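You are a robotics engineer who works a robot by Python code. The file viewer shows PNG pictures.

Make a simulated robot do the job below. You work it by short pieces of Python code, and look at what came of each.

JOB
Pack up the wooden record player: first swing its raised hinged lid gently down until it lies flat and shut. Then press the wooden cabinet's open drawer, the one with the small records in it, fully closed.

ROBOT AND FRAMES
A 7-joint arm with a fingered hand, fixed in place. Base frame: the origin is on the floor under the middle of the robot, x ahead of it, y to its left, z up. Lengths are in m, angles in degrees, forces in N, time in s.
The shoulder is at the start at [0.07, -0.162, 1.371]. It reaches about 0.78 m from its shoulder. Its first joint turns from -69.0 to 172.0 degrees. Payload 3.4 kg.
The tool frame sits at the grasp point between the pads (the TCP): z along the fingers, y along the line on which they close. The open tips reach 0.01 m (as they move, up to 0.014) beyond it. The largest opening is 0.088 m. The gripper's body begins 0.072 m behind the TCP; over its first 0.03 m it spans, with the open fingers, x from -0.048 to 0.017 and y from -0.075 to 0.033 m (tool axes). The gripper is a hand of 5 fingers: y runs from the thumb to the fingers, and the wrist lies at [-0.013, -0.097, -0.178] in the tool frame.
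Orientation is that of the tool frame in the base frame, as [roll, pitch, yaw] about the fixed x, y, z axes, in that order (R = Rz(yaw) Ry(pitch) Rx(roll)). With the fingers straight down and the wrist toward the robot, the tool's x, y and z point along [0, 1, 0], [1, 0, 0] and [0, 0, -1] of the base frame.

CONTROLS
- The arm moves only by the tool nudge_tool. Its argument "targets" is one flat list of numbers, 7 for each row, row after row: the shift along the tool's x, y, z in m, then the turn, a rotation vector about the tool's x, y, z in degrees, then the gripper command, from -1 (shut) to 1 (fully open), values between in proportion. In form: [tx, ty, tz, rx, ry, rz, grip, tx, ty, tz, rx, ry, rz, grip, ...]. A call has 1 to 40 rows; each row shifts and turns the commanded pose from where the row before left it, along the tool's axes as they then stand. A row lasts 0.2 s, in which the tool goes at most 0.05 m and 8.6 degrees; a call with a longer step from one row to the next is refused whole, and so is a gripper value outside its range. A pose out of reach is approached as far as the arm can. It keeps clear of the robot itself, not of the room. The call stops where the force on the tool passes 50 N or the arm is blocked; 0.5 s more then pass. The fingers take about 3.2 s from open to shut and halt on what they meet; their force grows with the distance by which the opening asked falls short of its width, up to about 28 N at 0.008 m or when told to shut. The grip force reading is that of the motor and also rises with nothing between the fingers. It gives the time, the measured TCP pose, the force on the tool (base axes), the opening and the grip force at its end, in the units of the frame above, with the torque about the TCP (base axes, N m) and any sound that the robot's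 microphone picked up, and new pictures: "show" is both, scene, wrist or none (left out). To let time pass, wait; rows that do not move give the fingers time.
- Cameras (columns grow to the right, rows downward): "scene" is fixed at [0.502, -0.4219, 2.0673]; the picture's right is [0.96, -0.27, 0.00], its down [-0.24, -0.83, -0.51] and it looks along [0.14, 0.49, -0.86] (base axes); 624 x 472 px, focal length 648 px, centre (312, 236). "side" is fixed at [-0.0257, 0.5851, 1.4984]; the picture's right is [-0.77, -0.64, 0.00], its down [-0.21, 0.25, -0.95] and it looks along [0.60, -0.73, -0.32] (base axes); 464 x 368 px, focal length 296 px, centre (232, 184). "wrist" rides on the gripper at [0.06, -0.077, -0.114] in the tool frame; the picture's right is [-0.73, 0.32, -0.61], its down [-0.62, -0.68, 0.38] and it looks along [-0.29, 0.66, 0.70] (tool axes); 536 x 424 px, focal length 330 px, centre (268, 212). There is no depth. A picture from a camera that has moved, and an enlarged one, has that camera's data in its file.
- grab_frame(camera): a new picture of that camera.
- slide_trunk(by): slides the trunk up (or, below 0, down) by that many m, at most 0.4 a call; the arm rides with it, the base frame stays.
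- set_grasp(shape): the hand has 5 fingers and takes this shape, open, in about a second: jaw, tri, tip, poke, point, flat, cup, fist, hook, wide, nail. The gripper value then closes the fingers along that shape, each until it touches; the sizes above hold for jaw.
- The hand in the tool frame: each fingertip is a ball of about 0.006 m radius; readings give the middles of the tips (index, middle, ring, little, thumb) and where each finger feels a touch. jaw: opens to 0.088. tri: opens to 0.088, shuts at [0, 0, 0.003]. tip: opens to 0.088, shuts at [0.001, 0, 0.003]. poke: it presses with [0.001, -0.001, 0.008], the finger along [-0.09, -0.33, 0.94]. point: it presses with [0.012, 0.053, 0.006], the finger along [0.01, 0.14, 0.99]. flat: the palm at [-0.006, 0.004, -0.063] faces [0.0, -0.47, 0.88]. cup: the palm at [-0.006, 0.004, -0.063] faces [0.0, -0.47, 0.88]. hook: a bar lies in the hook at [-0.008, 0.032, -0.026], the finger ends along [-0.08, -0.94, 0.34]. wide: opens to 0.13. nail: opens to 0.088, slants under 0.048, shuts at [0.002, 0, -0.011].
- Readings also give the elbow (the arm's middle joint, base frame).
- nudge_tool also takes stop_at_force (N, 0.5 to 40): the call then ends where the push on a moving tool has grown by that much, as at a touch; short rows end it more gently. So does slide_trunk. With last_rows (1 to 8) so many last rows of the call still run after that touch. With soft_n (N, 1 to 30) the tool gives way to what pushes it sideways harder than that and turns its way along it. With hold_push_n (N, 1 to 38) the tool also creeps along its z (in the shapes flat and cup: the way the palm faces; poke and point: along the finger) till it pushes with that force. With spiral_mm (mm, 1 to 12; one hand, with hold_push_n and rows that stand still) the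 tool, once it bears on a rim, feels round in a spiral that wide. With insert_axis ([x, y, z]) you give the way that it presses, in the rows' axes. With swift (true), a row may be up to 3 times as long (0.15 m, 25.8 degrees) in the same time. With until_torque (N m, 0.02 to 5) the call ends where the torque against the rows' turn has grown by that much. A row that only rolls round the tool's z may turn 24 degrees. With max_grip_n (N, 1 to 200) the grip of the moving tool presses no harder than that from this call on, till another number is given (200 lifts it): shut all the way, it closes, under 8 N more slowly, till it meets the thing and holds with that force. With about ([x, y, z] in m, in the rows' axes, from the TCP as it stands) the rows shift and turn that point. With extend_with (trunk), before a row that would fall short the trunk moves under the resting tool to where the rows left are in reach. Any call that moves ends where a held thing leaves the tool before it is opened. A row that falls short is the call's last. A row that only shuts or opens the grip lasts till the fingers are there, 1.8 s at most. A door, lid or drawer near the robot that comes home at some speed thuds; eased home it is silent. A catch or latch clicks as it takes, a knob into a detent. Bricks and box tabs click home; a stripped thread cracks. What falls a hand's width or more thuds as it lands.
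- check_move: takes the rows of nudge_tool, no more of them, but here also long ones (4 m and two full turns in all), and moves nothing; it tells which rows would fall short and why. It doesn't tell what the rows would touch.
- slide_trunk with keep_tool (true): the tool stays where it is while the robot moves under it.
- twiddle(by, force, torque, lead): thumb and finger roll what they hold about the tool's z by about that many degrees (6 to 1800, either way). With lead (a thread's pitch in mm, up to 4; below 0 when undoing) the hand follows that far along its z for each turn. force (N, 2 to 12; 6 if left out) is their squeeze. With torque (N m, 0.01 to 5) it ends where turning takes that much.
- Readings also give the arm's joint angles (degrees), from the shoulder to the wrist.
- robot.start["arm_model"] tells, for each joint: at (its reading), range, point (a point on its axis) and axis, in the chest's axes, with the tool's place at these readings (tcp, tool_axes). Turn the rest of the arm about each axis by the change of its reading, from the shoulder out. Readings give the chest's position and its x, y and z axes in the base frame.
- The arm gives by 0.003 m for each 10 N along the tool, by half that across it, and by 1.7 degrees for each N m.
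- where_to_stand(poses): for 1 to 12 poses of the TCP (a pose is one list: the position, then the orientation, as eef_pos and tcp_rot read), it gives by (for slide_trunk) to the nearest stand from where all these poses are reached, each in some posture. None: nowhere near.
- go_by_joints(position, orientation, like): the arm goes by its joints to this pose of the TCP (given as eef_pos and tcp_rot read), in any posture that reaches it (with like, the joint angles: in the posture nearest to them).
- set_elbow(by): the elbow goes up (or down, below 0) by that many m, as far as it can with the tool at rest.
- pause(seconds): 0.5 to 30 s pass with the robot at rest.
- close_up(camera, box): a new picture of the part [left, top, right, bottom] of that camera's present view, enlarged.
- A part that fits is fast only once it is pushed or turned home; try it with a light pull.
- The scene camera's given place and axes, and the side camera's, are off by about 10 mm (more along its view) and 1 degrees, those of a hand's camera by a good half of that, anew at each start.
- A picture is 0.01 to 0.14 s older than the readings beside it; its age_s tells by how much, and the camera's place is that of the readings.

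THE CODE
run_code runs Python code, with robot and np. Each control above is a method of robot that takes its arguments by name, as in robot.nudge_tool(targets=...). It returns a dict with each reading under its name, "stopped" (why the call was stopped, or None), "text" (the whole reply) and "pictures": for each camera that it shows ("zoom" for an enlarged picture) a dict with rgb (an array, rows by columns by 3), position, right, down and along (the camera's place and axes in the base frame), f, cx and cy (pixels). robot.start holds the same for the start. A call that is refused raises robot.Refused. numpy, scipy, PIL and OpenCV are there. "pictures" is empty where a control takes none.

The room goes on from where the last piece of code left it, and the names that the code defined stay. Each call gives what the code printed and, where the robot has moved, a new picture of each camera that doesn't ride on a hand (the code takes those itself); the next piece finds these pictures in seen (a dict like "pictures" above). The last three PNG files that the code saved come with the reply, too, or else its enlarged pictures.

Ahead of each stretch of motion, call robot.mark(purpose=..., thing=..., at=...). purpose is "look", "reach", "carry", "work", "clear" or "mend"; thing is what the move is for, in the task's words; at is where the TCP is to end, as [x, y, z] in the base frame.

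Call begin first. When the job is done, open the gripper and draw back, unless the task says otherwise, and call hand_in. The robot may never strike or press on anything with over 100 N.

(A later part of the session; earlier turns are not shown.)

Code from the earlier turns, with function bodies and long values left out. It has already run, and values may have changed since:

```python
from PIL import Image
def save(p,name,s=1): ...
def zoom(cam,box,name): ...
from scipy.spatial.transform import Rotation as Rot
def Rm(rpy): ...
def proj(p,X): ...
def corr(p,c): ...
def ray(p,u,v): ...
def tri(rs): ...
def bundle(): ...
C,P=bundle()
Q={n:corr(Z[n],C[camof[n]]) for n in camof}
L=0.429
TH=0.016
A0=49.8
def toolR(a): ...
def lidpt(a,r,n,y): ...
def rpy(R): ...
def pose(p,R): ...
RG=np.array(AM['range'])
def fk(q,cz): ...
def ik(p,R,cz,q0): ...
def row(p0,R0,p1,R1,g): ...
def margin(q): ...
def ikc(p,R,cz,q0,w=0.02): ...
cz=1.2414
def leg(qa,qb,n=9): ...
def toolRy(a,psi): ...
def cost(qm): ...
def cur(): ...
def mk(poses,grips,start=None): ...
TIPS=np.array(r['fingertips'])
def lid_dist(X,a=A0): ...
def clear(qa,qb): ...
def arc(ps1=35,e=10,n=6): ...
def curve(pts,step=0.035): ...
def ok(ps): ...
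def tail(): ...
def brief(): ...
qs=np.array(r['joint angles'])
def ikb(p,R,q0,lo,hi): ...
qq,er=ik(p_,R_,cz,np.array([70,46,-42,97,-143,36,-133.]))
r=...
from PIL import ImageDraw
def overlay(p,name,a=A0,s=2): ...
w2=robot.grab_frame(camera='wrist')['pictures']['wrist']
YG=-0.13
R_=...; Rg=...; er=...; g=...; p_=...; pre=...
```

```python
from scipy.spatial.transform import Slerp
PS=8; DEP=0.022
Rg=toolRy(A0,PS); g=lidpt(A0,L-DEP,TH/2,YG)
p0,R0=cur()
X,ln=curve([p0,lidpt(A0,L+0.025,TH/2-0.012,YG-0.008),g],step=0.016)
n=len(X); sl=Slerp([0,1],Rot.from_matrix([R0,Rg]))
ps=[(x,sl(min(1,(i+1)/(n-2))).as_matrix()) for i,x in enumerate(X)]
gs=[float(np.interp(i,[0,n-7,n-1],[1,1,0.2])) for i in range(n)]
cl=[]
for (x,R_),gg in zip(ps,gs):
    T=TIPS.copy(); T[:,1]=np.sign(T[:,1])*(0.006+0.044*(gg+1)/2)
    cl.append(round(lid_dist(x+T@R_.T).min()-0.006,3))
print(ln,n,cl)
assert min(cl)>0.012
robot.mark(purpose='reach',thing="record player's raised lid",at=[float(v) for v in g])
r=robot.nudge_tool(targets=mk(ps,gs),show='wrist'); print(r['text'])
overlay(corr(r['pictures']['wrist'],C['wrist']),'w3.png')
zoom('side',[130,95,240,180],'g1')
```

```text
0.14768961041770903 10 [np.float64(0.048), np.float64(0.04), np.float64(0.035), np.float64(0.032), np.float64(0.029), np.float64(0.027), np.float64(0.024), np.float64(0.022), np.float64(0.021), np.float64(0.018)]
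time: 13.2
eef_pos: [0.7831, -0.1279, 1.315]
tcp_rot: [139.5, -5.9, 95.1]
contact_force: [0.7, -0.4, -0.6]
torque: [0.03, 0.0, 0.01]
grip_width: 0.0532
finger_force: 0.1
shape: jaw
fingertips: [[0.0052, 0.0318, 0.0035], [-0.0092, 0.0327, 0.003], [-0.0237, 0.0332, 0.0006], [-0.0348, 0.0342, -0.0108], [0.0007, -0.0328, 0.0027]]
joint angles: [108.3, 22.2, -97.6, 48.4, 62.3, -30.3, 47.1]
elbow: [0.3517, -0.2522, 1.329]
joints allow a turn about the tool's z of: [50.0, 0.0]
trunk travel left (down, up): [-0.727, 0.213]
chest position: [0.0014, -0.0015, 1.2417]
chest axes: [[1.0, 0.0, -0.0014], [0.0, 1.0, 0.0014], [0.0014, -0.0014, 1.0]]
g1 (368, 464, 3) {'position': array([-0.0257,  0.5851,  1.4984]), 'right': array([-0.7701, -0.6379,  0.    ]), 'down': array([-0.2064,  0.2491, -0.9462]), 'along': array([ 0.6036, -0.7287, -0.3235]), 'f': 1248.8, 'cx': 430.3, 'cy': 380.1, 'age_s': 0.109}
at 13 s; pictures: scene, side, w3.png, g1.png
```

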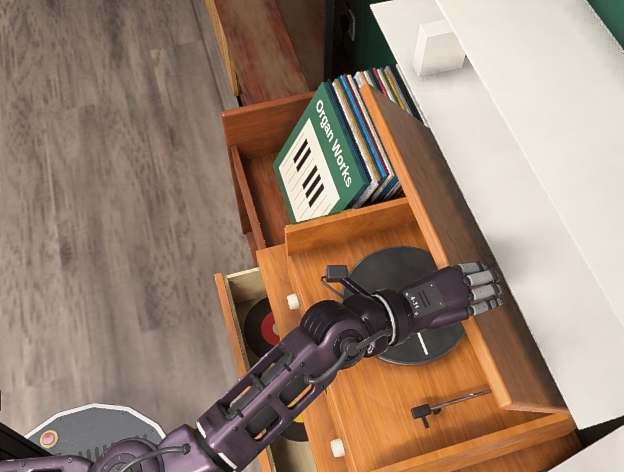

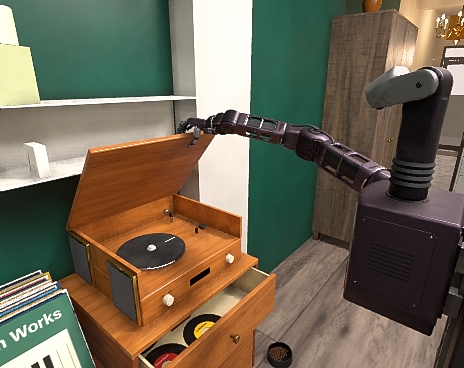

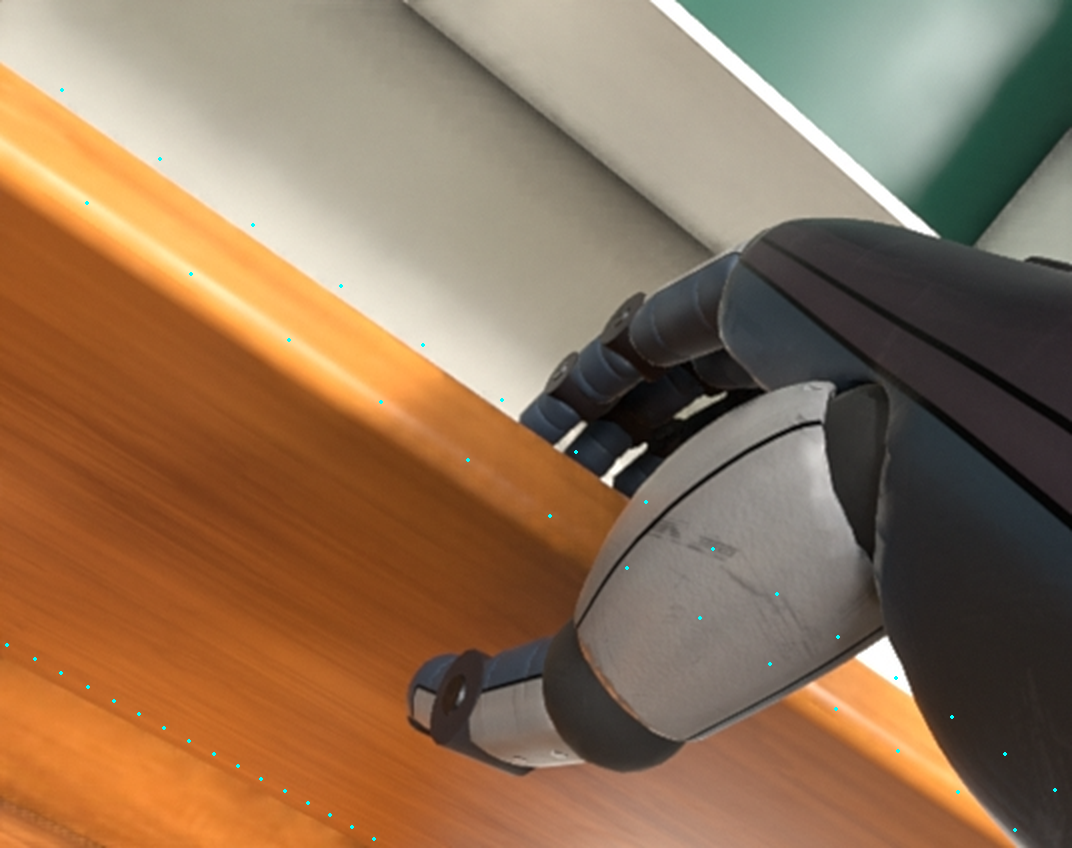

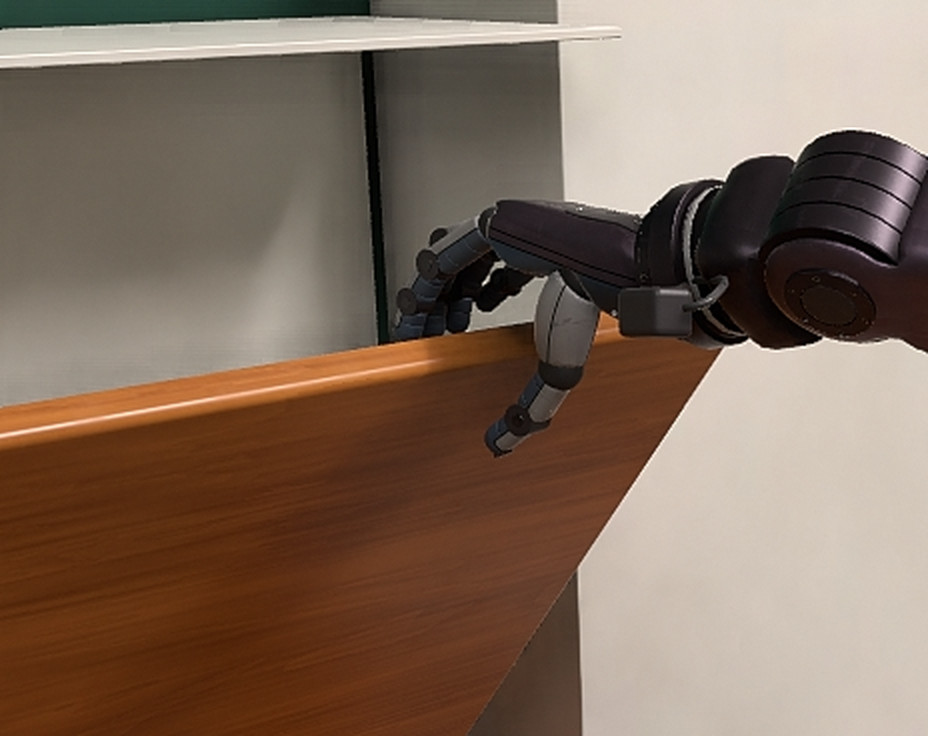

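```python
E=6
def lidpose(a,dn=0,dr=0): return lidpt(a,L-DEP+dr,TH/2+dn,YG),toolRy(E+(A0-E)*a/A0,PS)
robot.mark(purpose='reach',thing="record player's raised lid",at=[float(v) for v in lidpose(A0,-0.003)[0]])
r=robot.nudge_tool(targets=[0,-0.003,0,0,0,0,0.0, 0,0,0,0,0,0,-1, 0,0,0,0,0,0,-1],max_grip_n=10); print(r['text'])
if 0.008<r['grip_width']<0.024 and np.linalg.norm(r['contact_force'])<15:
    robot.mark(purpose='work',thing="record player's lid",at=[float(v) for v in lidpose(0)[0]])
    angs=[49.0,48.2,47.1]+list(np.arange(45.8,30,-1.4))
    r=robot.nudge_tool(targets=mk([lidpose(a,-0.002) for a in angs],-1),show='wrist'); print(r['text'])
    overlay(corr(r['pictures']['wrist'],C['wrist']),'w4.png',a=angs[-1])
    overlay(corr(zoom('side',[50,115,290,305],'g2'),C['side']),'g2.png',a=angs[-1]);print(angs[-1],lidpose(angs[-1],-0.002)[0])
```

```text
time: 15.6
eef_pos: [0.7791, -0.1292, 1.3139]
tcp_rot: [139.4, -5.9, 95.4]
contact_force: [2.8, -0.2, 3.3]
mean force: [2.34, -0.21, 2.93]
torque: [-0.05, -0.02, 0.09]
grip_width: 0.0104
finger_force: 10.1
shape: jaw
fingertips: [[0.0054, 0.0106, 0.0037], [-0.0097, 0.0118, 0.0031], [-0.0228, 0.0123, 0.0014], [-0.0368, 0.0104, -0.0101], [-0.0001, -0.0149, 0.0027]]
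touch: [[0.0047, 0.0081, 0.0043], [-0.0097, 0.0082, 0.0027], [-0.0235, 0.0063, 0.001], [-0.0362, 0.0069, -0.01], [0.0, -0.0101, 0.0032]]
joint angles: [108.5, 23.1, -97.7, 50.1, 60.9, -30.6, 48.5]
elbow: [0.3525, -0.256, 1.3313]
joints allow a turn about the tool's z of: [50.0, 0.0]
trunk travel left (down, up): [-0.727, 0.213]
chest position: [0.0016, -0.0015, 1.2417]
chest axes: [[1.0, 0.0, -0.0016], [0.0, 1.0, 0.0014], [0.0016, -0.0014, 1.0]]
time: 19.0
eef_pos: [0.691, -0.1298, 1.2125]
tcp_rot: [122.5, -4.0, 97.0]
contact_force: [0.5, 0.0, 2.6]
torque: [-0.09, -0.05, 0.06]
grip_width: 0.0105
finger_force: 9.9
shape: jaw
fingertips: [[0.0054, 0.0106, 0.0037], [-0.0093, 0.012, 0.0027], [-0.0233, 0.0105, -0.0011], [-0.0368, 0.0104, -0.0101], [-0.0001, -0.0149, 0.0027]]
touch: [[0.0045, 0.0071, 0.0035], [-0.0099, 0.0067, 0.003], [-0.0227, 0.0077, 0.0014], [-0.0365, 0.0066, -0.0104], [-0.0002, -0.0111, 0.0031]]
joint angles: [85.2, 44.1, -86.2, 97.2, -8.9, -46.4, 97.1]
elbow: [0.3099, -0.3569, 1.2231]
joints allow a turn about the tool's z of: [40.0, -320.0]
trunk travel left (down, up): [-0.727, 0.213]
chest position: [0.0004, -0.0036, 1.2439]
chest axes: [[1.0, 0.0, -0.0008], [0.0, 1.0, 0.0019], [0.0008, -0.0019, 1.0]]
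g2 (368, 464, 3) {'position': array([-0.0257,  0.5851,  1.4984]), 'right': array([-0.7701, -0.6379,  0.    ]), 'down': array([-0.2064,  0.2491, -0.9462]), 'along': array([ 0.6036, -0.7287, -0.3235]), 'f': 572.4, 'cx': 351.9, 'cy': 133.7, 'age_s': 0.124}
30.400000000000013 [ 0.691  -0.13    1.2101]
at 19 s; pictures: scene, side, w4.png, g2.png
```

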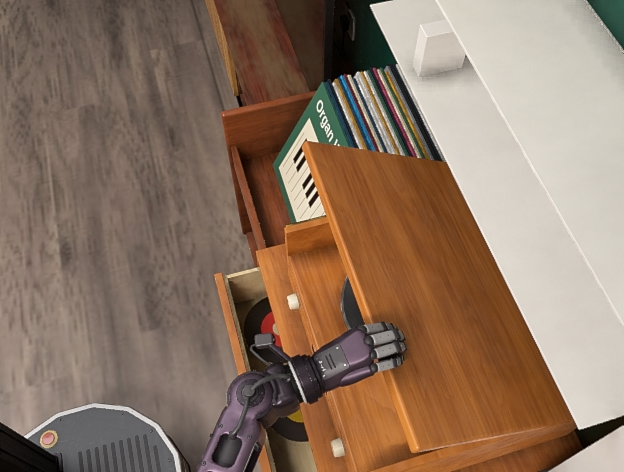

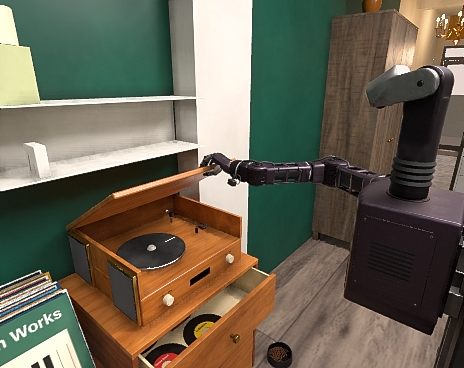

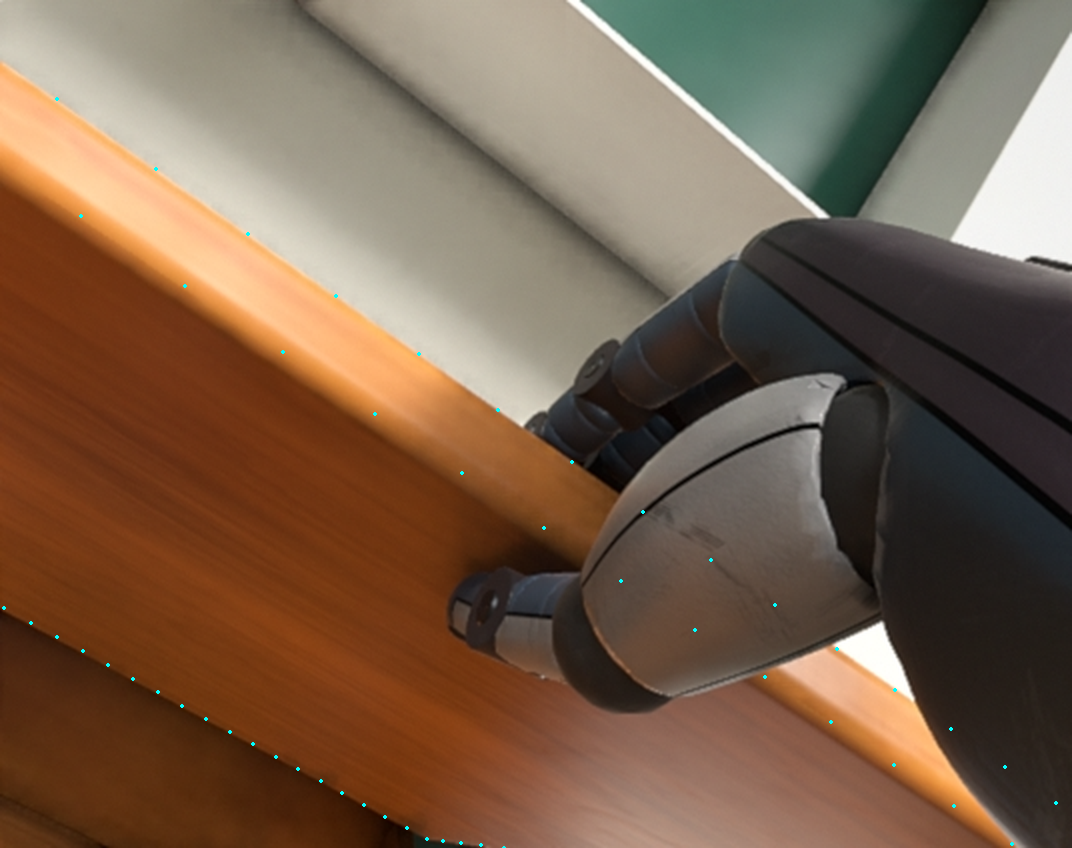

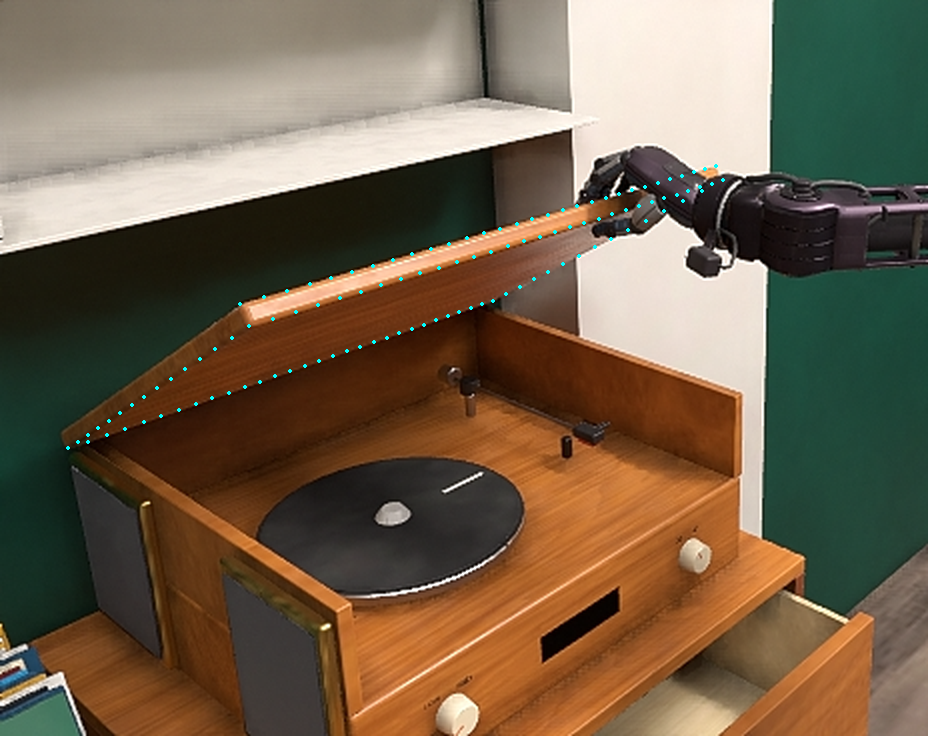

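```python
angs=[29.8,28.8]+list(np.arange(27.5,6,-1.4))+[5.3,4.3,3.5,2.9]
ps=[lidpose(a,0) for a in angs]
good,t=ok(ps+[lidpose(-1)]);print(t);assert good
robot.mark(purpose='work',thing="record player's lid",at=[float(v) for v in lidpose(0)[0]])
r=robot.nudge_tool(targets=mk(ps,-1)); brief(); print(ps[-1][0])
if r['stopped'] is None and np.linalg.norm(r['contact_force'])<12:
    ps=[lidpose(a,0) for a in np.arange(2.6,-0.95,-0.35)]
    r=robot.nudge_tool(targets=mk(ps,-1),stop_at_force=6,show='wrist'); print(r['text'])
    overlay(corr(r['pictures']['wrist'],C['wrist']),'w5.png',a=0)
zoom('side',[50,180,290,368],'g3')
```

```text
every row is in reach
{'stopped': None, 'time': 23.7, 'eef_pos': [0.6335, -0.1279, 1.0273], 'tcp_rot': [98.4, -1.3, 97.6], 'contact_force': [-1.2, -2.1, 2.8], 'torque': [-0.1, -0.12, 0.0], 'grip_width': 0.0091, 'finger_force': 10.3, 'joint angles': [52.0, 37.0, -88.3, 81.3, -77.9, -67.5, 139.1], 'elbow': [0.2772, -0.3242, 1.0801], 'chest position': [-0.0001, -0.0022, 1.2405]}
[ 0.6329 -0.13    1.0276]
time: 25.5
eef_pos: [0.6334, -0.1292, 1.018]
tcp_rot: [97.0, -0.7, 97.7]
contact_force: [2.0, 2.1, 1.2]
torque: [-0.08, -0.07, 0.01]
grip_width: 0.0095
finger_force: 9.7
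shape: jaw
fingertips: [[0.0046, 0.011, 0.0046], [-0.0096, 0.0128, 0.0041], [-0.0226, 0.0121, 0.0002], [-0.0364, 0.011, -0.0104], [0.0, -0.0138, 0.0034]]
touch: [[0.0041, 0.0089, 0.0057], [-0.009, 0.0083, 0.0035], [-0.0228, 0.0086, 0.0013], [-0.036, 0.0069, -0.0093], [0.0012, -0.0099, 0.002]]
joint angles: [49.8, 35.9, -86.7, 78.1, -82.0, -68.0, 141.5]
elbow: [0.2753, -0.3205, 1.0672]
joints allow a turn about the tool's z of: [160.0, -240.0]
trunk travel left (down, up): [-0.727, 0.213]
chest position: [0.0012, -0.0015, 1.24]
chest axes: [[1.0, 0.0, -0.0009], [0.0, 1.0, 0.001], [0.0009, -0.001, 1.0]]
stopped in row 6: the force on the tool changed by as much as was asked; the commanded pose now lies on the row's line, as far along as the tool got
g3 (368, 464, 3) {'position': array([-0.0257,  0.5851,  1.4984]), 'right': array([-0.7701, -0.6379,  0.    ]), 'down': array([-0.2064,  0.2491, -0.9462]), 'along': array([ 0.6036, -0.7287, -0.3235]), 'f': 572.4, 'cx': 351.9, 'cy': 12.3, 'age_s': 0.129}
at 25 s; pictures: scene, side, w5.png, g3.png
```

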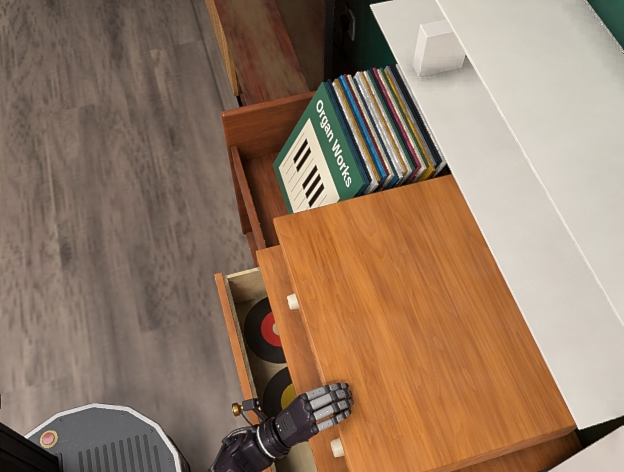

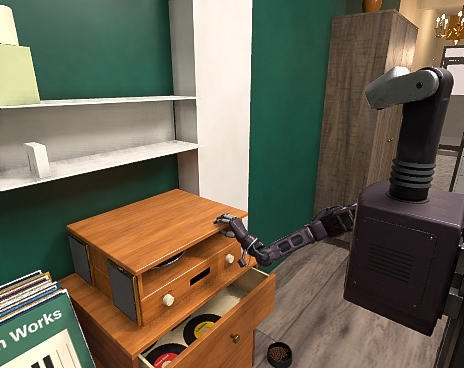

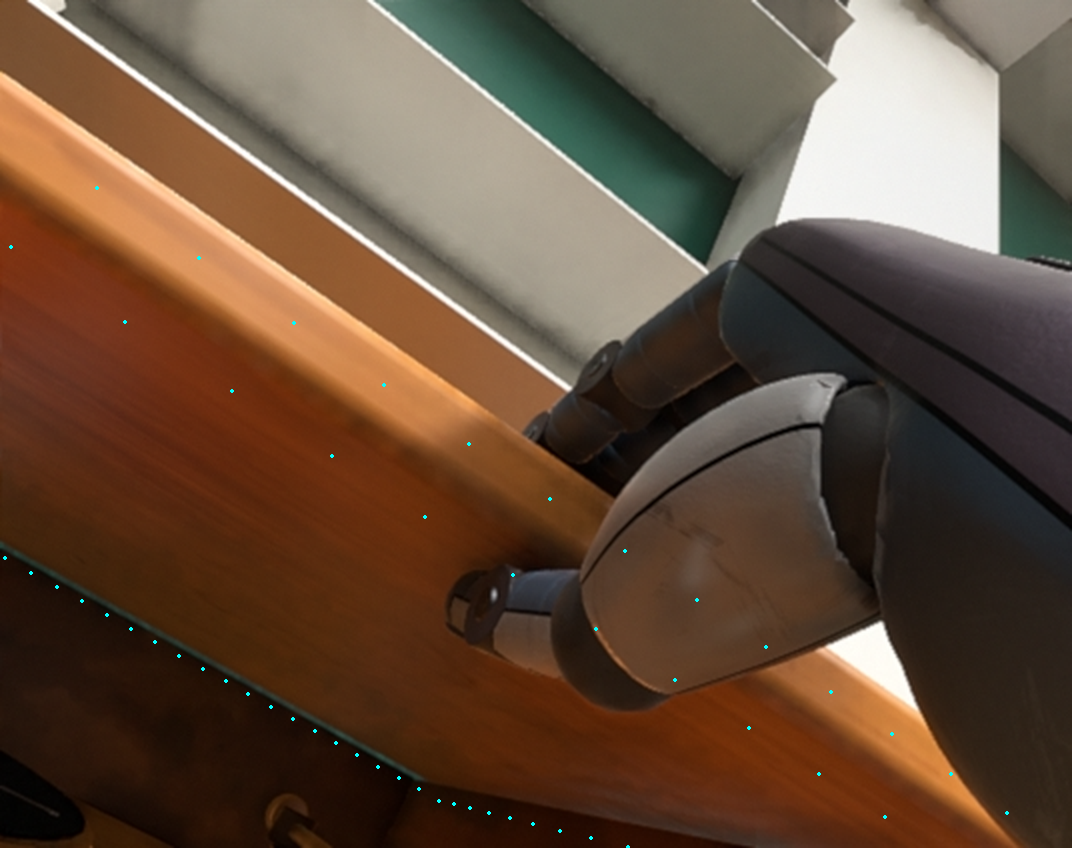

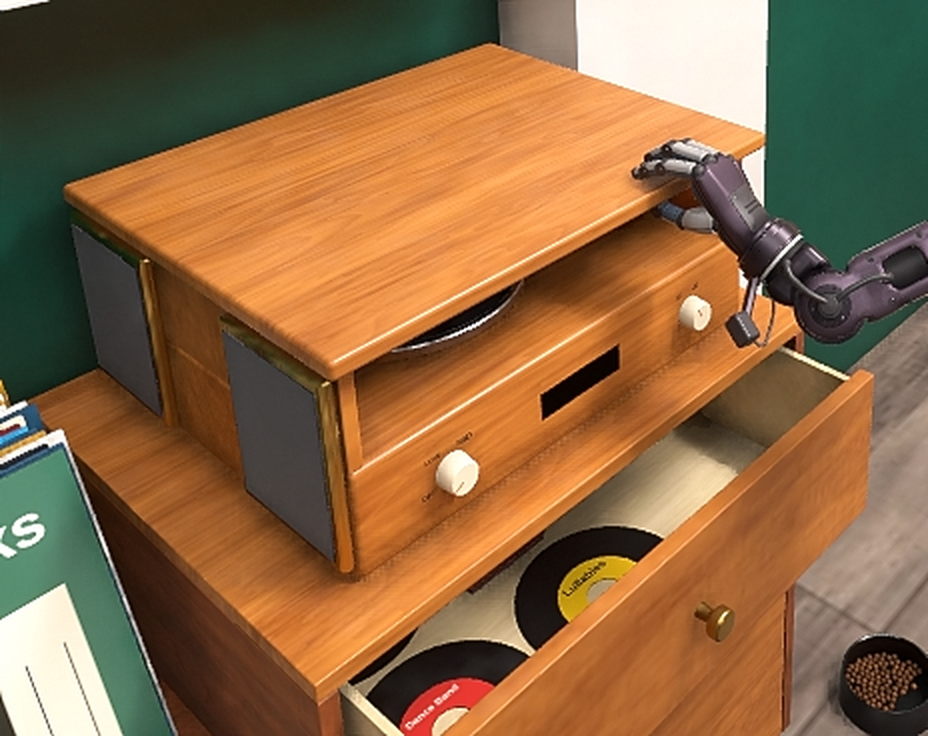

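```python
p=zoom('side',[115,255,165,295],'g4')
pc=corr(p,C['side'])
for k in ('wallLFo','wallLFi'): print(k,2*proj(pc,P[k]))
for a in (0,1.4): print(a,2*proj(pc,lidpt(a,L,0,0.229)),2*proj(pc,lidpt(a,L,TH,0.229)))
zoom('wrist',[100,300,420,424],'g5')
```

```text
g4 (368, 464, 3) {'position': array([-0.0257,  0.5851,  1.4984]), 'right': array([-0.7701, -0.6379,  0.    ]), 'down': array([-0.2064,  0.2491, -0.9462]), 'along': array([ 0.6036, -0.7287, -0.3235]), 'f': 2723.8, 'cx': 1078.4, 'cy': -653.2, 'age_s': 0.129}
wallLFo [413.5453 328.2783]
wallLFi [481.4976 292.6862]
0 [388.2465 423.4186] [377.0345 332.0143]
1.4 [380.4217 363.3349] [367.5968 270.1869]
g5 (424, 536, 3) {'position': array([ 0.5033, -0.0863,  0.9541]), 'right': array([-0.4599, -0.8003,  0.3847]), 'down': array([ 0.3794, -0.5689, -0.7297]), 'along': array([ 0.8028, -0.1897,  0.5653]), 'f': 552.3, 'cx': 281.4, 'cy': 68.9, 'age_s': 0.101}
at 25 s; pictures: g4.png, g5.png
```

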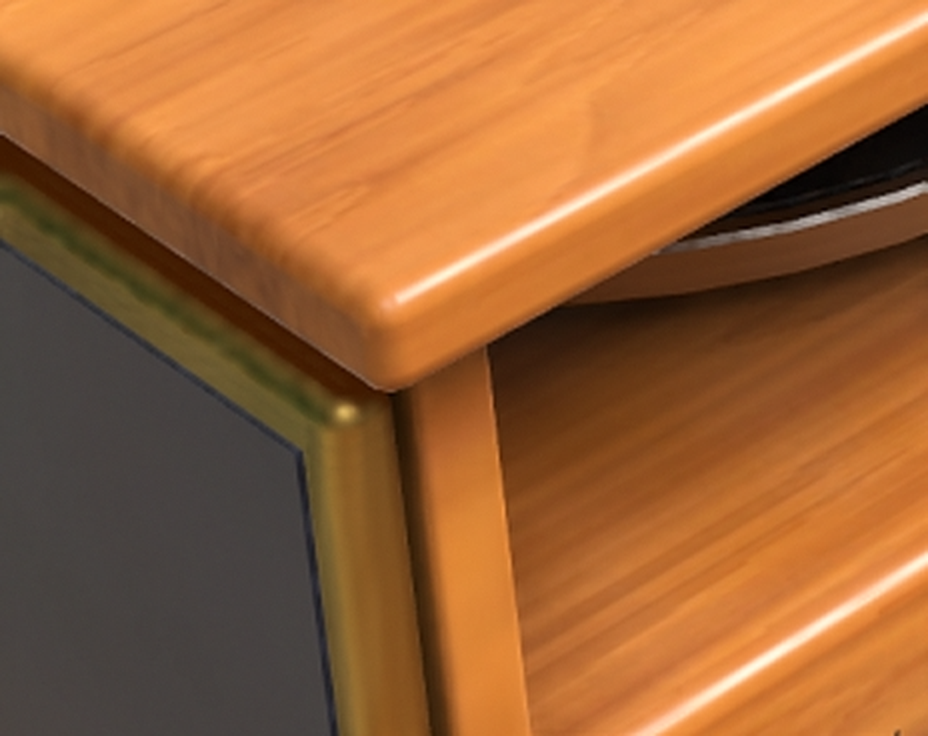

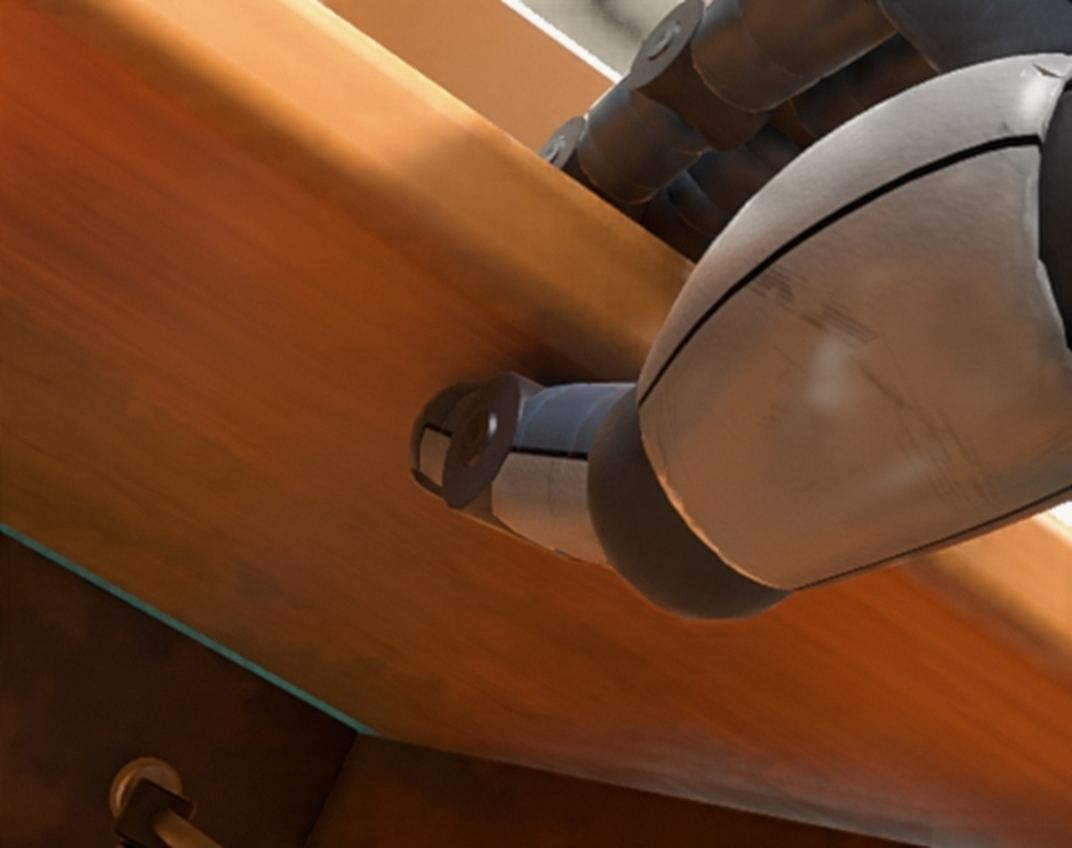

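```python
p0,R0=cur()
ps=[(p0+[0,0,-0.0015*i],R0) for i in range(1,8)]
robot.mark(purpose='work',thing="record player's lid",at=[float(v) for v in ps[-1][0]])
r=robot.nudge_tool(targets=mk(ps,-1),stop_at_force=10); print(r['text'])
p=zoom('side',[115,255,165,295],'g6')
```

```text
time: 27.4
eef_pos: [0.6328, -0.1296, 1.0171]
tcp_rot: [96.7, -1.0, 97.8]
contact_force: [1.5, 2.3, 3.7]
torque: [-0.11, -0.05, 0.0]
grip_width: 0.0118
finger_force: 9.9
shape: jaw
fingertips: [[0.0049, 0.0118, 0.0037], [-0.0093, 0.0126, 0.004], [-0.0238, 0.0134, 0.0001], [-0.0364, 0.011, -0.0104], [0.0009, -0.0143, 0.0024]]
touch: [[0.0047, 0.0092, 0.0052], [-0.0082, 0.009, 0.0042], [-0.0246, 0.0089, 0.0014], [-0.0357, 0.0076, -0.0097], [0.0017, -0.0097, 0.0021]]
joint angles: [49.6, 35.5, -86.4, 77.4, -82.4, -68.1, 142.2]
elbow: [0.2767, -0.3157, 1.0678]
joints allow a turn about the tool's z of: [160.0, -240.0]
trunk travel left (down, up): [-0.727, 0.213]
chest position: [0.0011, -0.0017, 1.2408]
chest axes: [[1.0, 0.0, -0.0002], [0.0, 1.0, 0.0009], [0.0002, -0.0009, 1.0]]
stopped in row 7: the force on the tool changed by as much as was asked; the commanded pose now lies on the row's line, as far along as the tool got
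g6 (368, 464, 3) {'position': array([-0.0257,  0.5851,  1.4984]), 'right': array([-0.7701, -0.6379,  0.    ]), 'down': array([-0.2064,  0.2491, -0.9462]), 'along': array([ 0.6036, -0.7287, -0.3235]), 'f': 2723.8, 'cx': 1078.4, 'cy': -653.2, 'age_s': 0.107}
at 27 s; pictures: scene, side, g6.png
```

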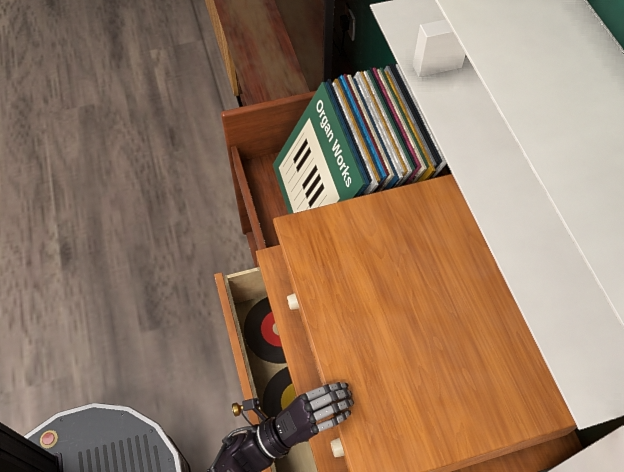

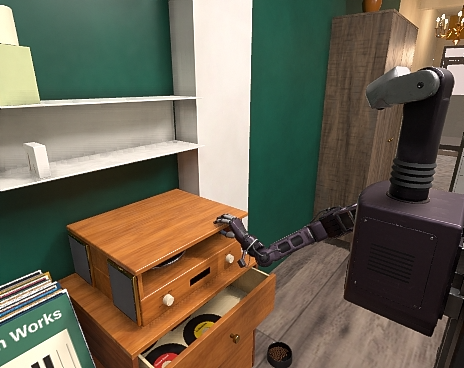

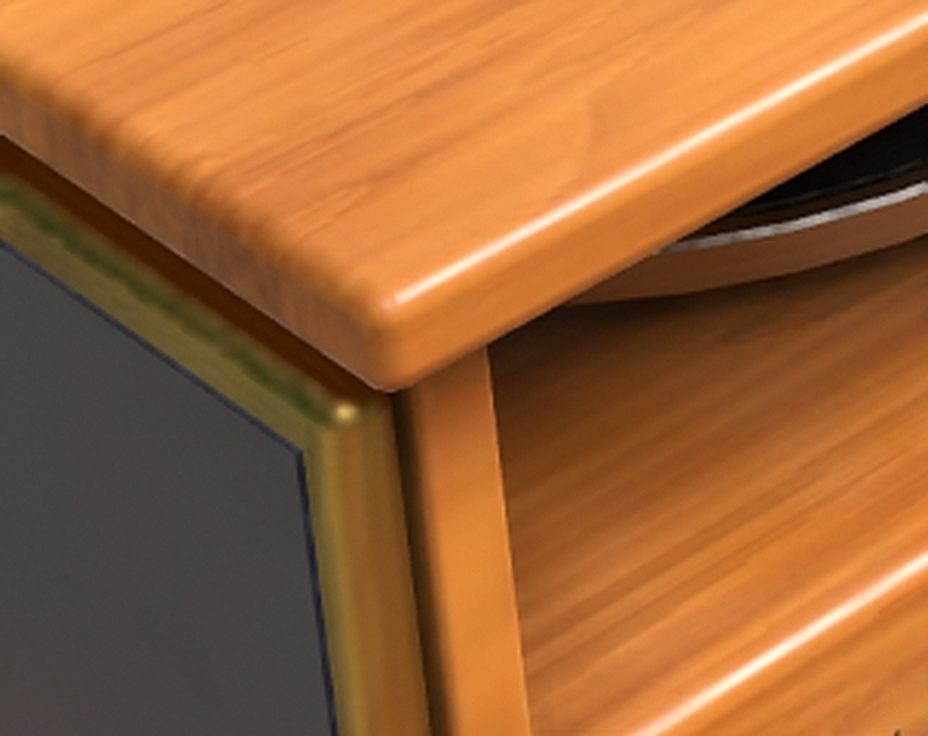

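```python
p0,R0=cur()
AD=30; Rd=toolRy(AD,5); YD=-0.078; ZD=0.715; DT=-0.20
top=np.array([0.425,YD,ZD-DT])
X,ln=curve([p0,p0+[-0.06,0.002,0.002],[0.48,-0.105,0.985],top],step=0.025)
n=len(X); sl=Slerp([0,1],Rot.from_matrix([R0,Rd]))
out=[(x,sl(float(np.clip((i-1)/(n-2),0,1))).as_matrix()) for i,x in enumerate(X)]
push=[(np.array([x,YD,ZD-DT]),Rd) for x in (0.46,0.5,0.54,0.58)]
print(ln,n,ok(out+push))
q=np.array(r['joint angles'])
for p_,R_ in out+push:
    q,er=ik(p_,R_,cz,q); pts=fk(q,cz)[2]; print(p_,np.round(q),round(er,1),pts[3],pts[5])
```

```text
0.25649081843596483 11 (True, 'every row is in reach')
[ 0.6096 -0.1299  1.0196] [ 48.  38. -86.  84. -82. -70. 139.] 0.0 [ 0.2638 -0.3323  1.0687] [ 0.425  -0.1666  0.9439]
[ 0.5863 -0.129   1.0201] [ 46.  41. -87.  90. -82. -72. 135.] 0.0 [ 0.2527 -0.3434  1.0678] [ 0.4017 -0.1657  0.9444]
[ 0.5633 -0.1262  1.0178] [ 44.  43. -87.  97. -80. -73. 130.] 0.0 [ 0.2413 -0.3549  1.0685] [ 0.3753 -0.1621  0.9506]
[ 0.5409 -0.1221  1.013 ] [ 43.  45. -88. 103. -78. -74. 126.] 0.0 [ 0.2314 -0.3624  1.0675] [ 0.3498 -0.157   0.9544]
[ 0.5193 -0.117   1.0059] [ 41.  46. -88. 108. -76. -75. 122.] 0.0 [ 0.2227 -0.3669  1.0648] [ 0.3256 -0.151   0.9561]
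[ 0.4987 -0.1112  0.9967] [ 39.  47. -89. 112. -75. -77. 118.] 0.0 [ 0.2149 -0.3687  1.0603] [ 0.3028 -0.1443  0.9556]
[ 0.4797 -0.1049  0.9848] [ 36.  46. -90. 114. -74. -78. 115.] 0.0 [ 0.2081 -0.3678  1.0542] [ 0.2819 -0.137   0.9527]
[ 0.463  -0.0983  0.9699] [ 34.  46. -91. 116. -74. -80. 113.] 0.0 [ 0.2022 -0.3645  1.0465] [ 0.2639 -0.1294  0.9468]
[ 0.4488 -0.0915  0.9527] [ 32.  44. -92. 116. -74. -81. 112.] 0.0 [ 0.1963 -0.3594  1.0375] [ 0.2486 -0.1216  0.9387]
[ 0.4364 -0.0847  0.9342] [ 29.  43. -91. 115. -74. -81. 111.] 0.0 [ 0.1875 -0.3531  1.0266] [ 0.2357 -0.1138  0.9292]
[ 0.425 -0.078  0.915] [ 26.  41. -91. 114. -73. -81. 110.] 0.0 [ 0.1794 -0.346   1.0164] [ 0.2241 -0.106   0.9191]
[ 0.46  -0.078  0.915] [ 29.  40. -89. 109. -70. -77. 112.] 0.0 [ 0.1955 -0.3401  1.0201] [ 0.2591 -0.106   0.9191]
[ 0.5   -0.078  0.915] [ 33.  38. -87. 103. -67. -73. 115.] 0.0 [ 0.2136 -0.3311  1.0243] [ 0.2991 -0.106   0.9191]
[ 0.54  -0.078  0.915] [ 37.  35. -85.  96. -64. -68. 117.] 0.0 [ 0.2318 -0.3195  1.0284] [ 0.3391 -0.106   0.9191]
[ 0.58  -0.078  0.915] [ 40.  32. -84.  88. -63. -64. 121.] 0.0 [ 0.2501 -0.3047  1.0328] [ 0.3791 -0.106   0.9191]
at 27 s; pictures: scene, side
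```

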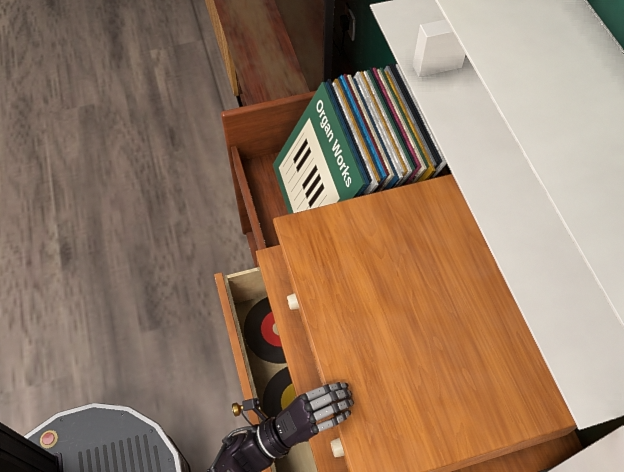

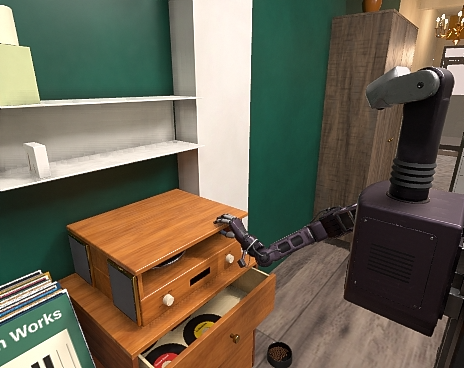

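```python
AD=35; Rd=toolRy(AD,14)
top=np.array([0.43,YD,ZD-DT])
X,ln=curve([p0,p0+[-0.06,0.002,0.0],[0.485,-0.105,0.982],top],step=0.025)
n=len(X); sl=Slerp([0,1],Rot.from_matrix([R0,Rd]))
out=[(x,sl(float(np.clip((i-1)/(n-2),0,1))).as_matrix()) for i,x in enumerate(X)]
push=[(np.array([x,YD,ZD-DT]),Rd) for x in (0.46,0.5,0.54,0.58)]
good,t=ok(out+push);print(t);assert good
robot.mark(purpose='clear',thing="record player's lid",at=[float(v) for v in top])
r=robot.nudge_tool(targets=[0,0,0,0,0,0,-0.1]); brief(); print(r.get('touch'),r['fingertips'])
assert r['grip_width']>0.03
gs=[-0.1,-0.1,-0.1]+[-1]*(n-3)
r=robot.nudge_tool(targets=mk(out,gs),show='wrist'); print(r['text'])
save(r['pictures']['wrist'],'w6.png',2)
```

```text
every row is in reach
{'stopped': None, 'time': 29.0, 'eef_pos': [0.6338, -0.1287, 1.0164], 'tcp_rot': [96.8, -1.1, 97.9], 'contact_force': [0.5, -0.4, -0.9], 'torque': [0.0, -0.01, -0.01], 'grip_width': 0.0394, 'finger_force': 0.1, 'joint angles': [49.6, 35.5, -86.4, 77.3, -82.4, -68.1, 142.2], 'elbow': [0.2767, -0.3157, 1.0678], 'chest position': [0.0018, -0.0026, 1.2403]}
None [[0.0049, 0.0252, 0.0034], [-0.009, 0.0265, 0.0037], [-0.0239, 0.0263, 0.0], [-0.0349, 0.0281, -0.01], [0.0, -0.0277, 0.0007]]
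time: 32.1
eef_pos: [0.4273, -0.0805, 0.9144]
tcp_rot: [124.6, -8.1, 101.3]
contact_force: [-0.7, -0.7, -0.2]
torque: [-0.03, 0.0, 0.06]
grip_width: 0.0001
finger_force: 3.4
shape: jaw
fingertips: [[0.0062, 0.0025, 0.0026], [-0.0095, 0.0023, 0.0033], [-0.0229, 0.0022, 0.0009], [-0.0354, 0.0047, -0.0104], [-0.0004, -0.0046, 0.0025]]
joint angles: [23.9, 47.0, -84.9, 117.0, -70.6, -68.1, 116.6]
elbow: [0.1648, -0.3695, 1.0283]
joints allow a turn about the tool's z of: [100.0, -130.0]
trunk travel left (down, up): [-0.726, 0.214]
chest position: [0.0009, -0.0012, 1.2404]
chest axes: [[1.0, 0.0, -0.0001], [0.0, 1.0, 0.0017], [0.0001, -0.0017, 1.0]]
at 32 s; pictures: scene, side, w6.png
```

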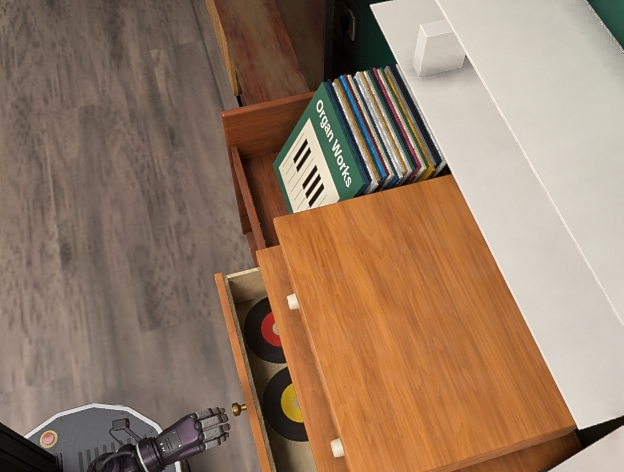

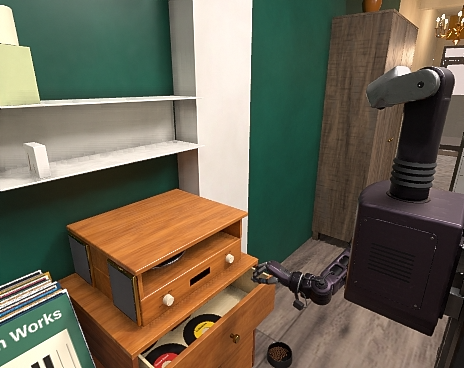

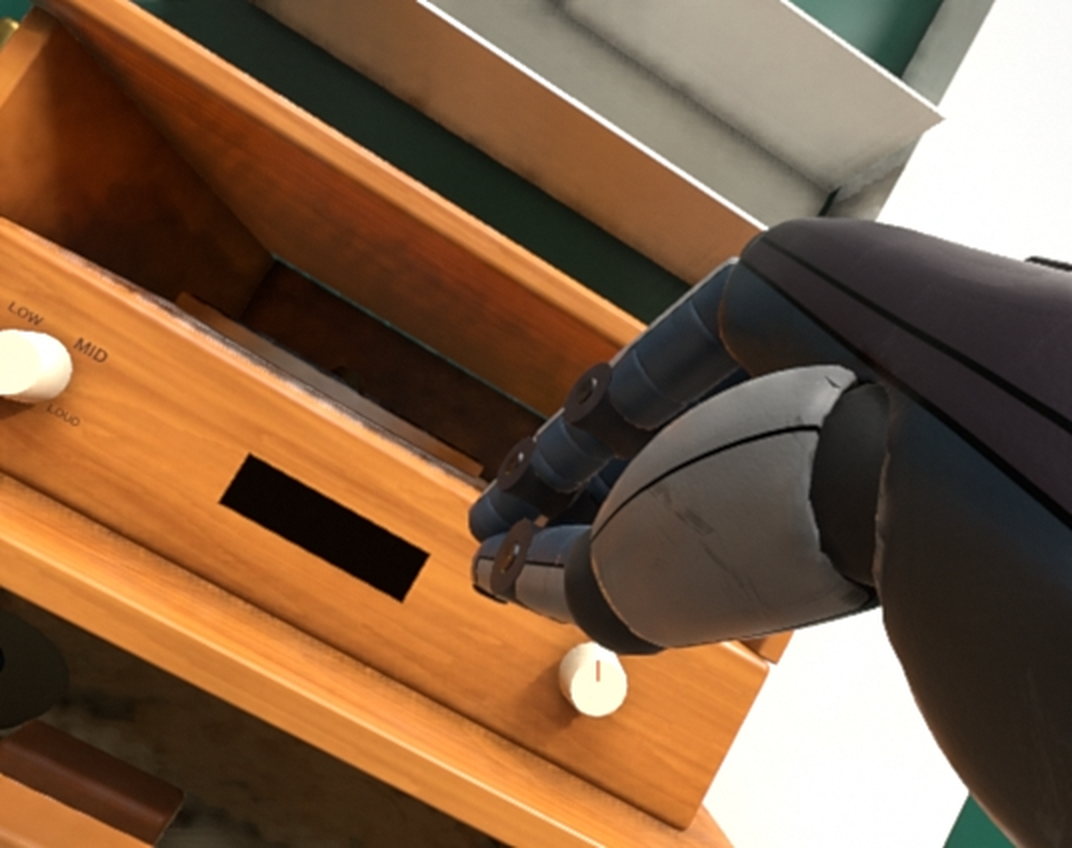

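```python
pa=zoom('wrist',[0,280,180,424],'k1'); pb=zoom('side',[135,290,235,368],'k2')
w6=corr(r['pictures']['wrist'],C['wrist'])
print(tri([ray(w6,182/2,795/2),ray(Q['zb'],456/2,487/2)]))
o,d=ray(w6,182/2,795/2); print(o,d,[o+d*(x-o[0])/d[0] for x in (0.5,0.58,0.65,0.72)])
```

```text
k1 (424, 536, 3) {'position': array([ 0.2815, -0.0479,  0.9232]), 'right': array([-0.1517, -0.8522,  0.5008]), 'down': array([ 0.0313, -0.5105, -0.8593]), 'along': array([ 0.9879, -0.1147,  0.104 ]), 'f': 971.0, 'cx': 789.1, 'cy': -200.2, 'age_s': 0.107}
k2 (368, 464, 3) {'position': array([-0.0257,  0.5851,  1.4984]), 'right': array([-0.7701, -0.6379,  0.    ]), 'down': array([-0.2064,  0.2491, -0.9462]), 'along': array([ 0.6036, -0.7287, -0.3235]), 'f': 1373.7, 'cx': 450.1, 'cy': -485.8, 'age_s': 0.101}
[ 0.685  -0.0246  0.6672]
[ 0.2891 -0.0543  0.9222] [ 0.8551  0.047  -0.5163] [array([ 0.5   , -0.0427,  0.7948]), array([ 0.58  , -0.0383,  0.7465]), array([ 0.65  , -0.0345,  0.7043]), array([ 0.72  , -0.0306,  0.662 ])]
at 32 s; pictures: k1.png, k2.png
```

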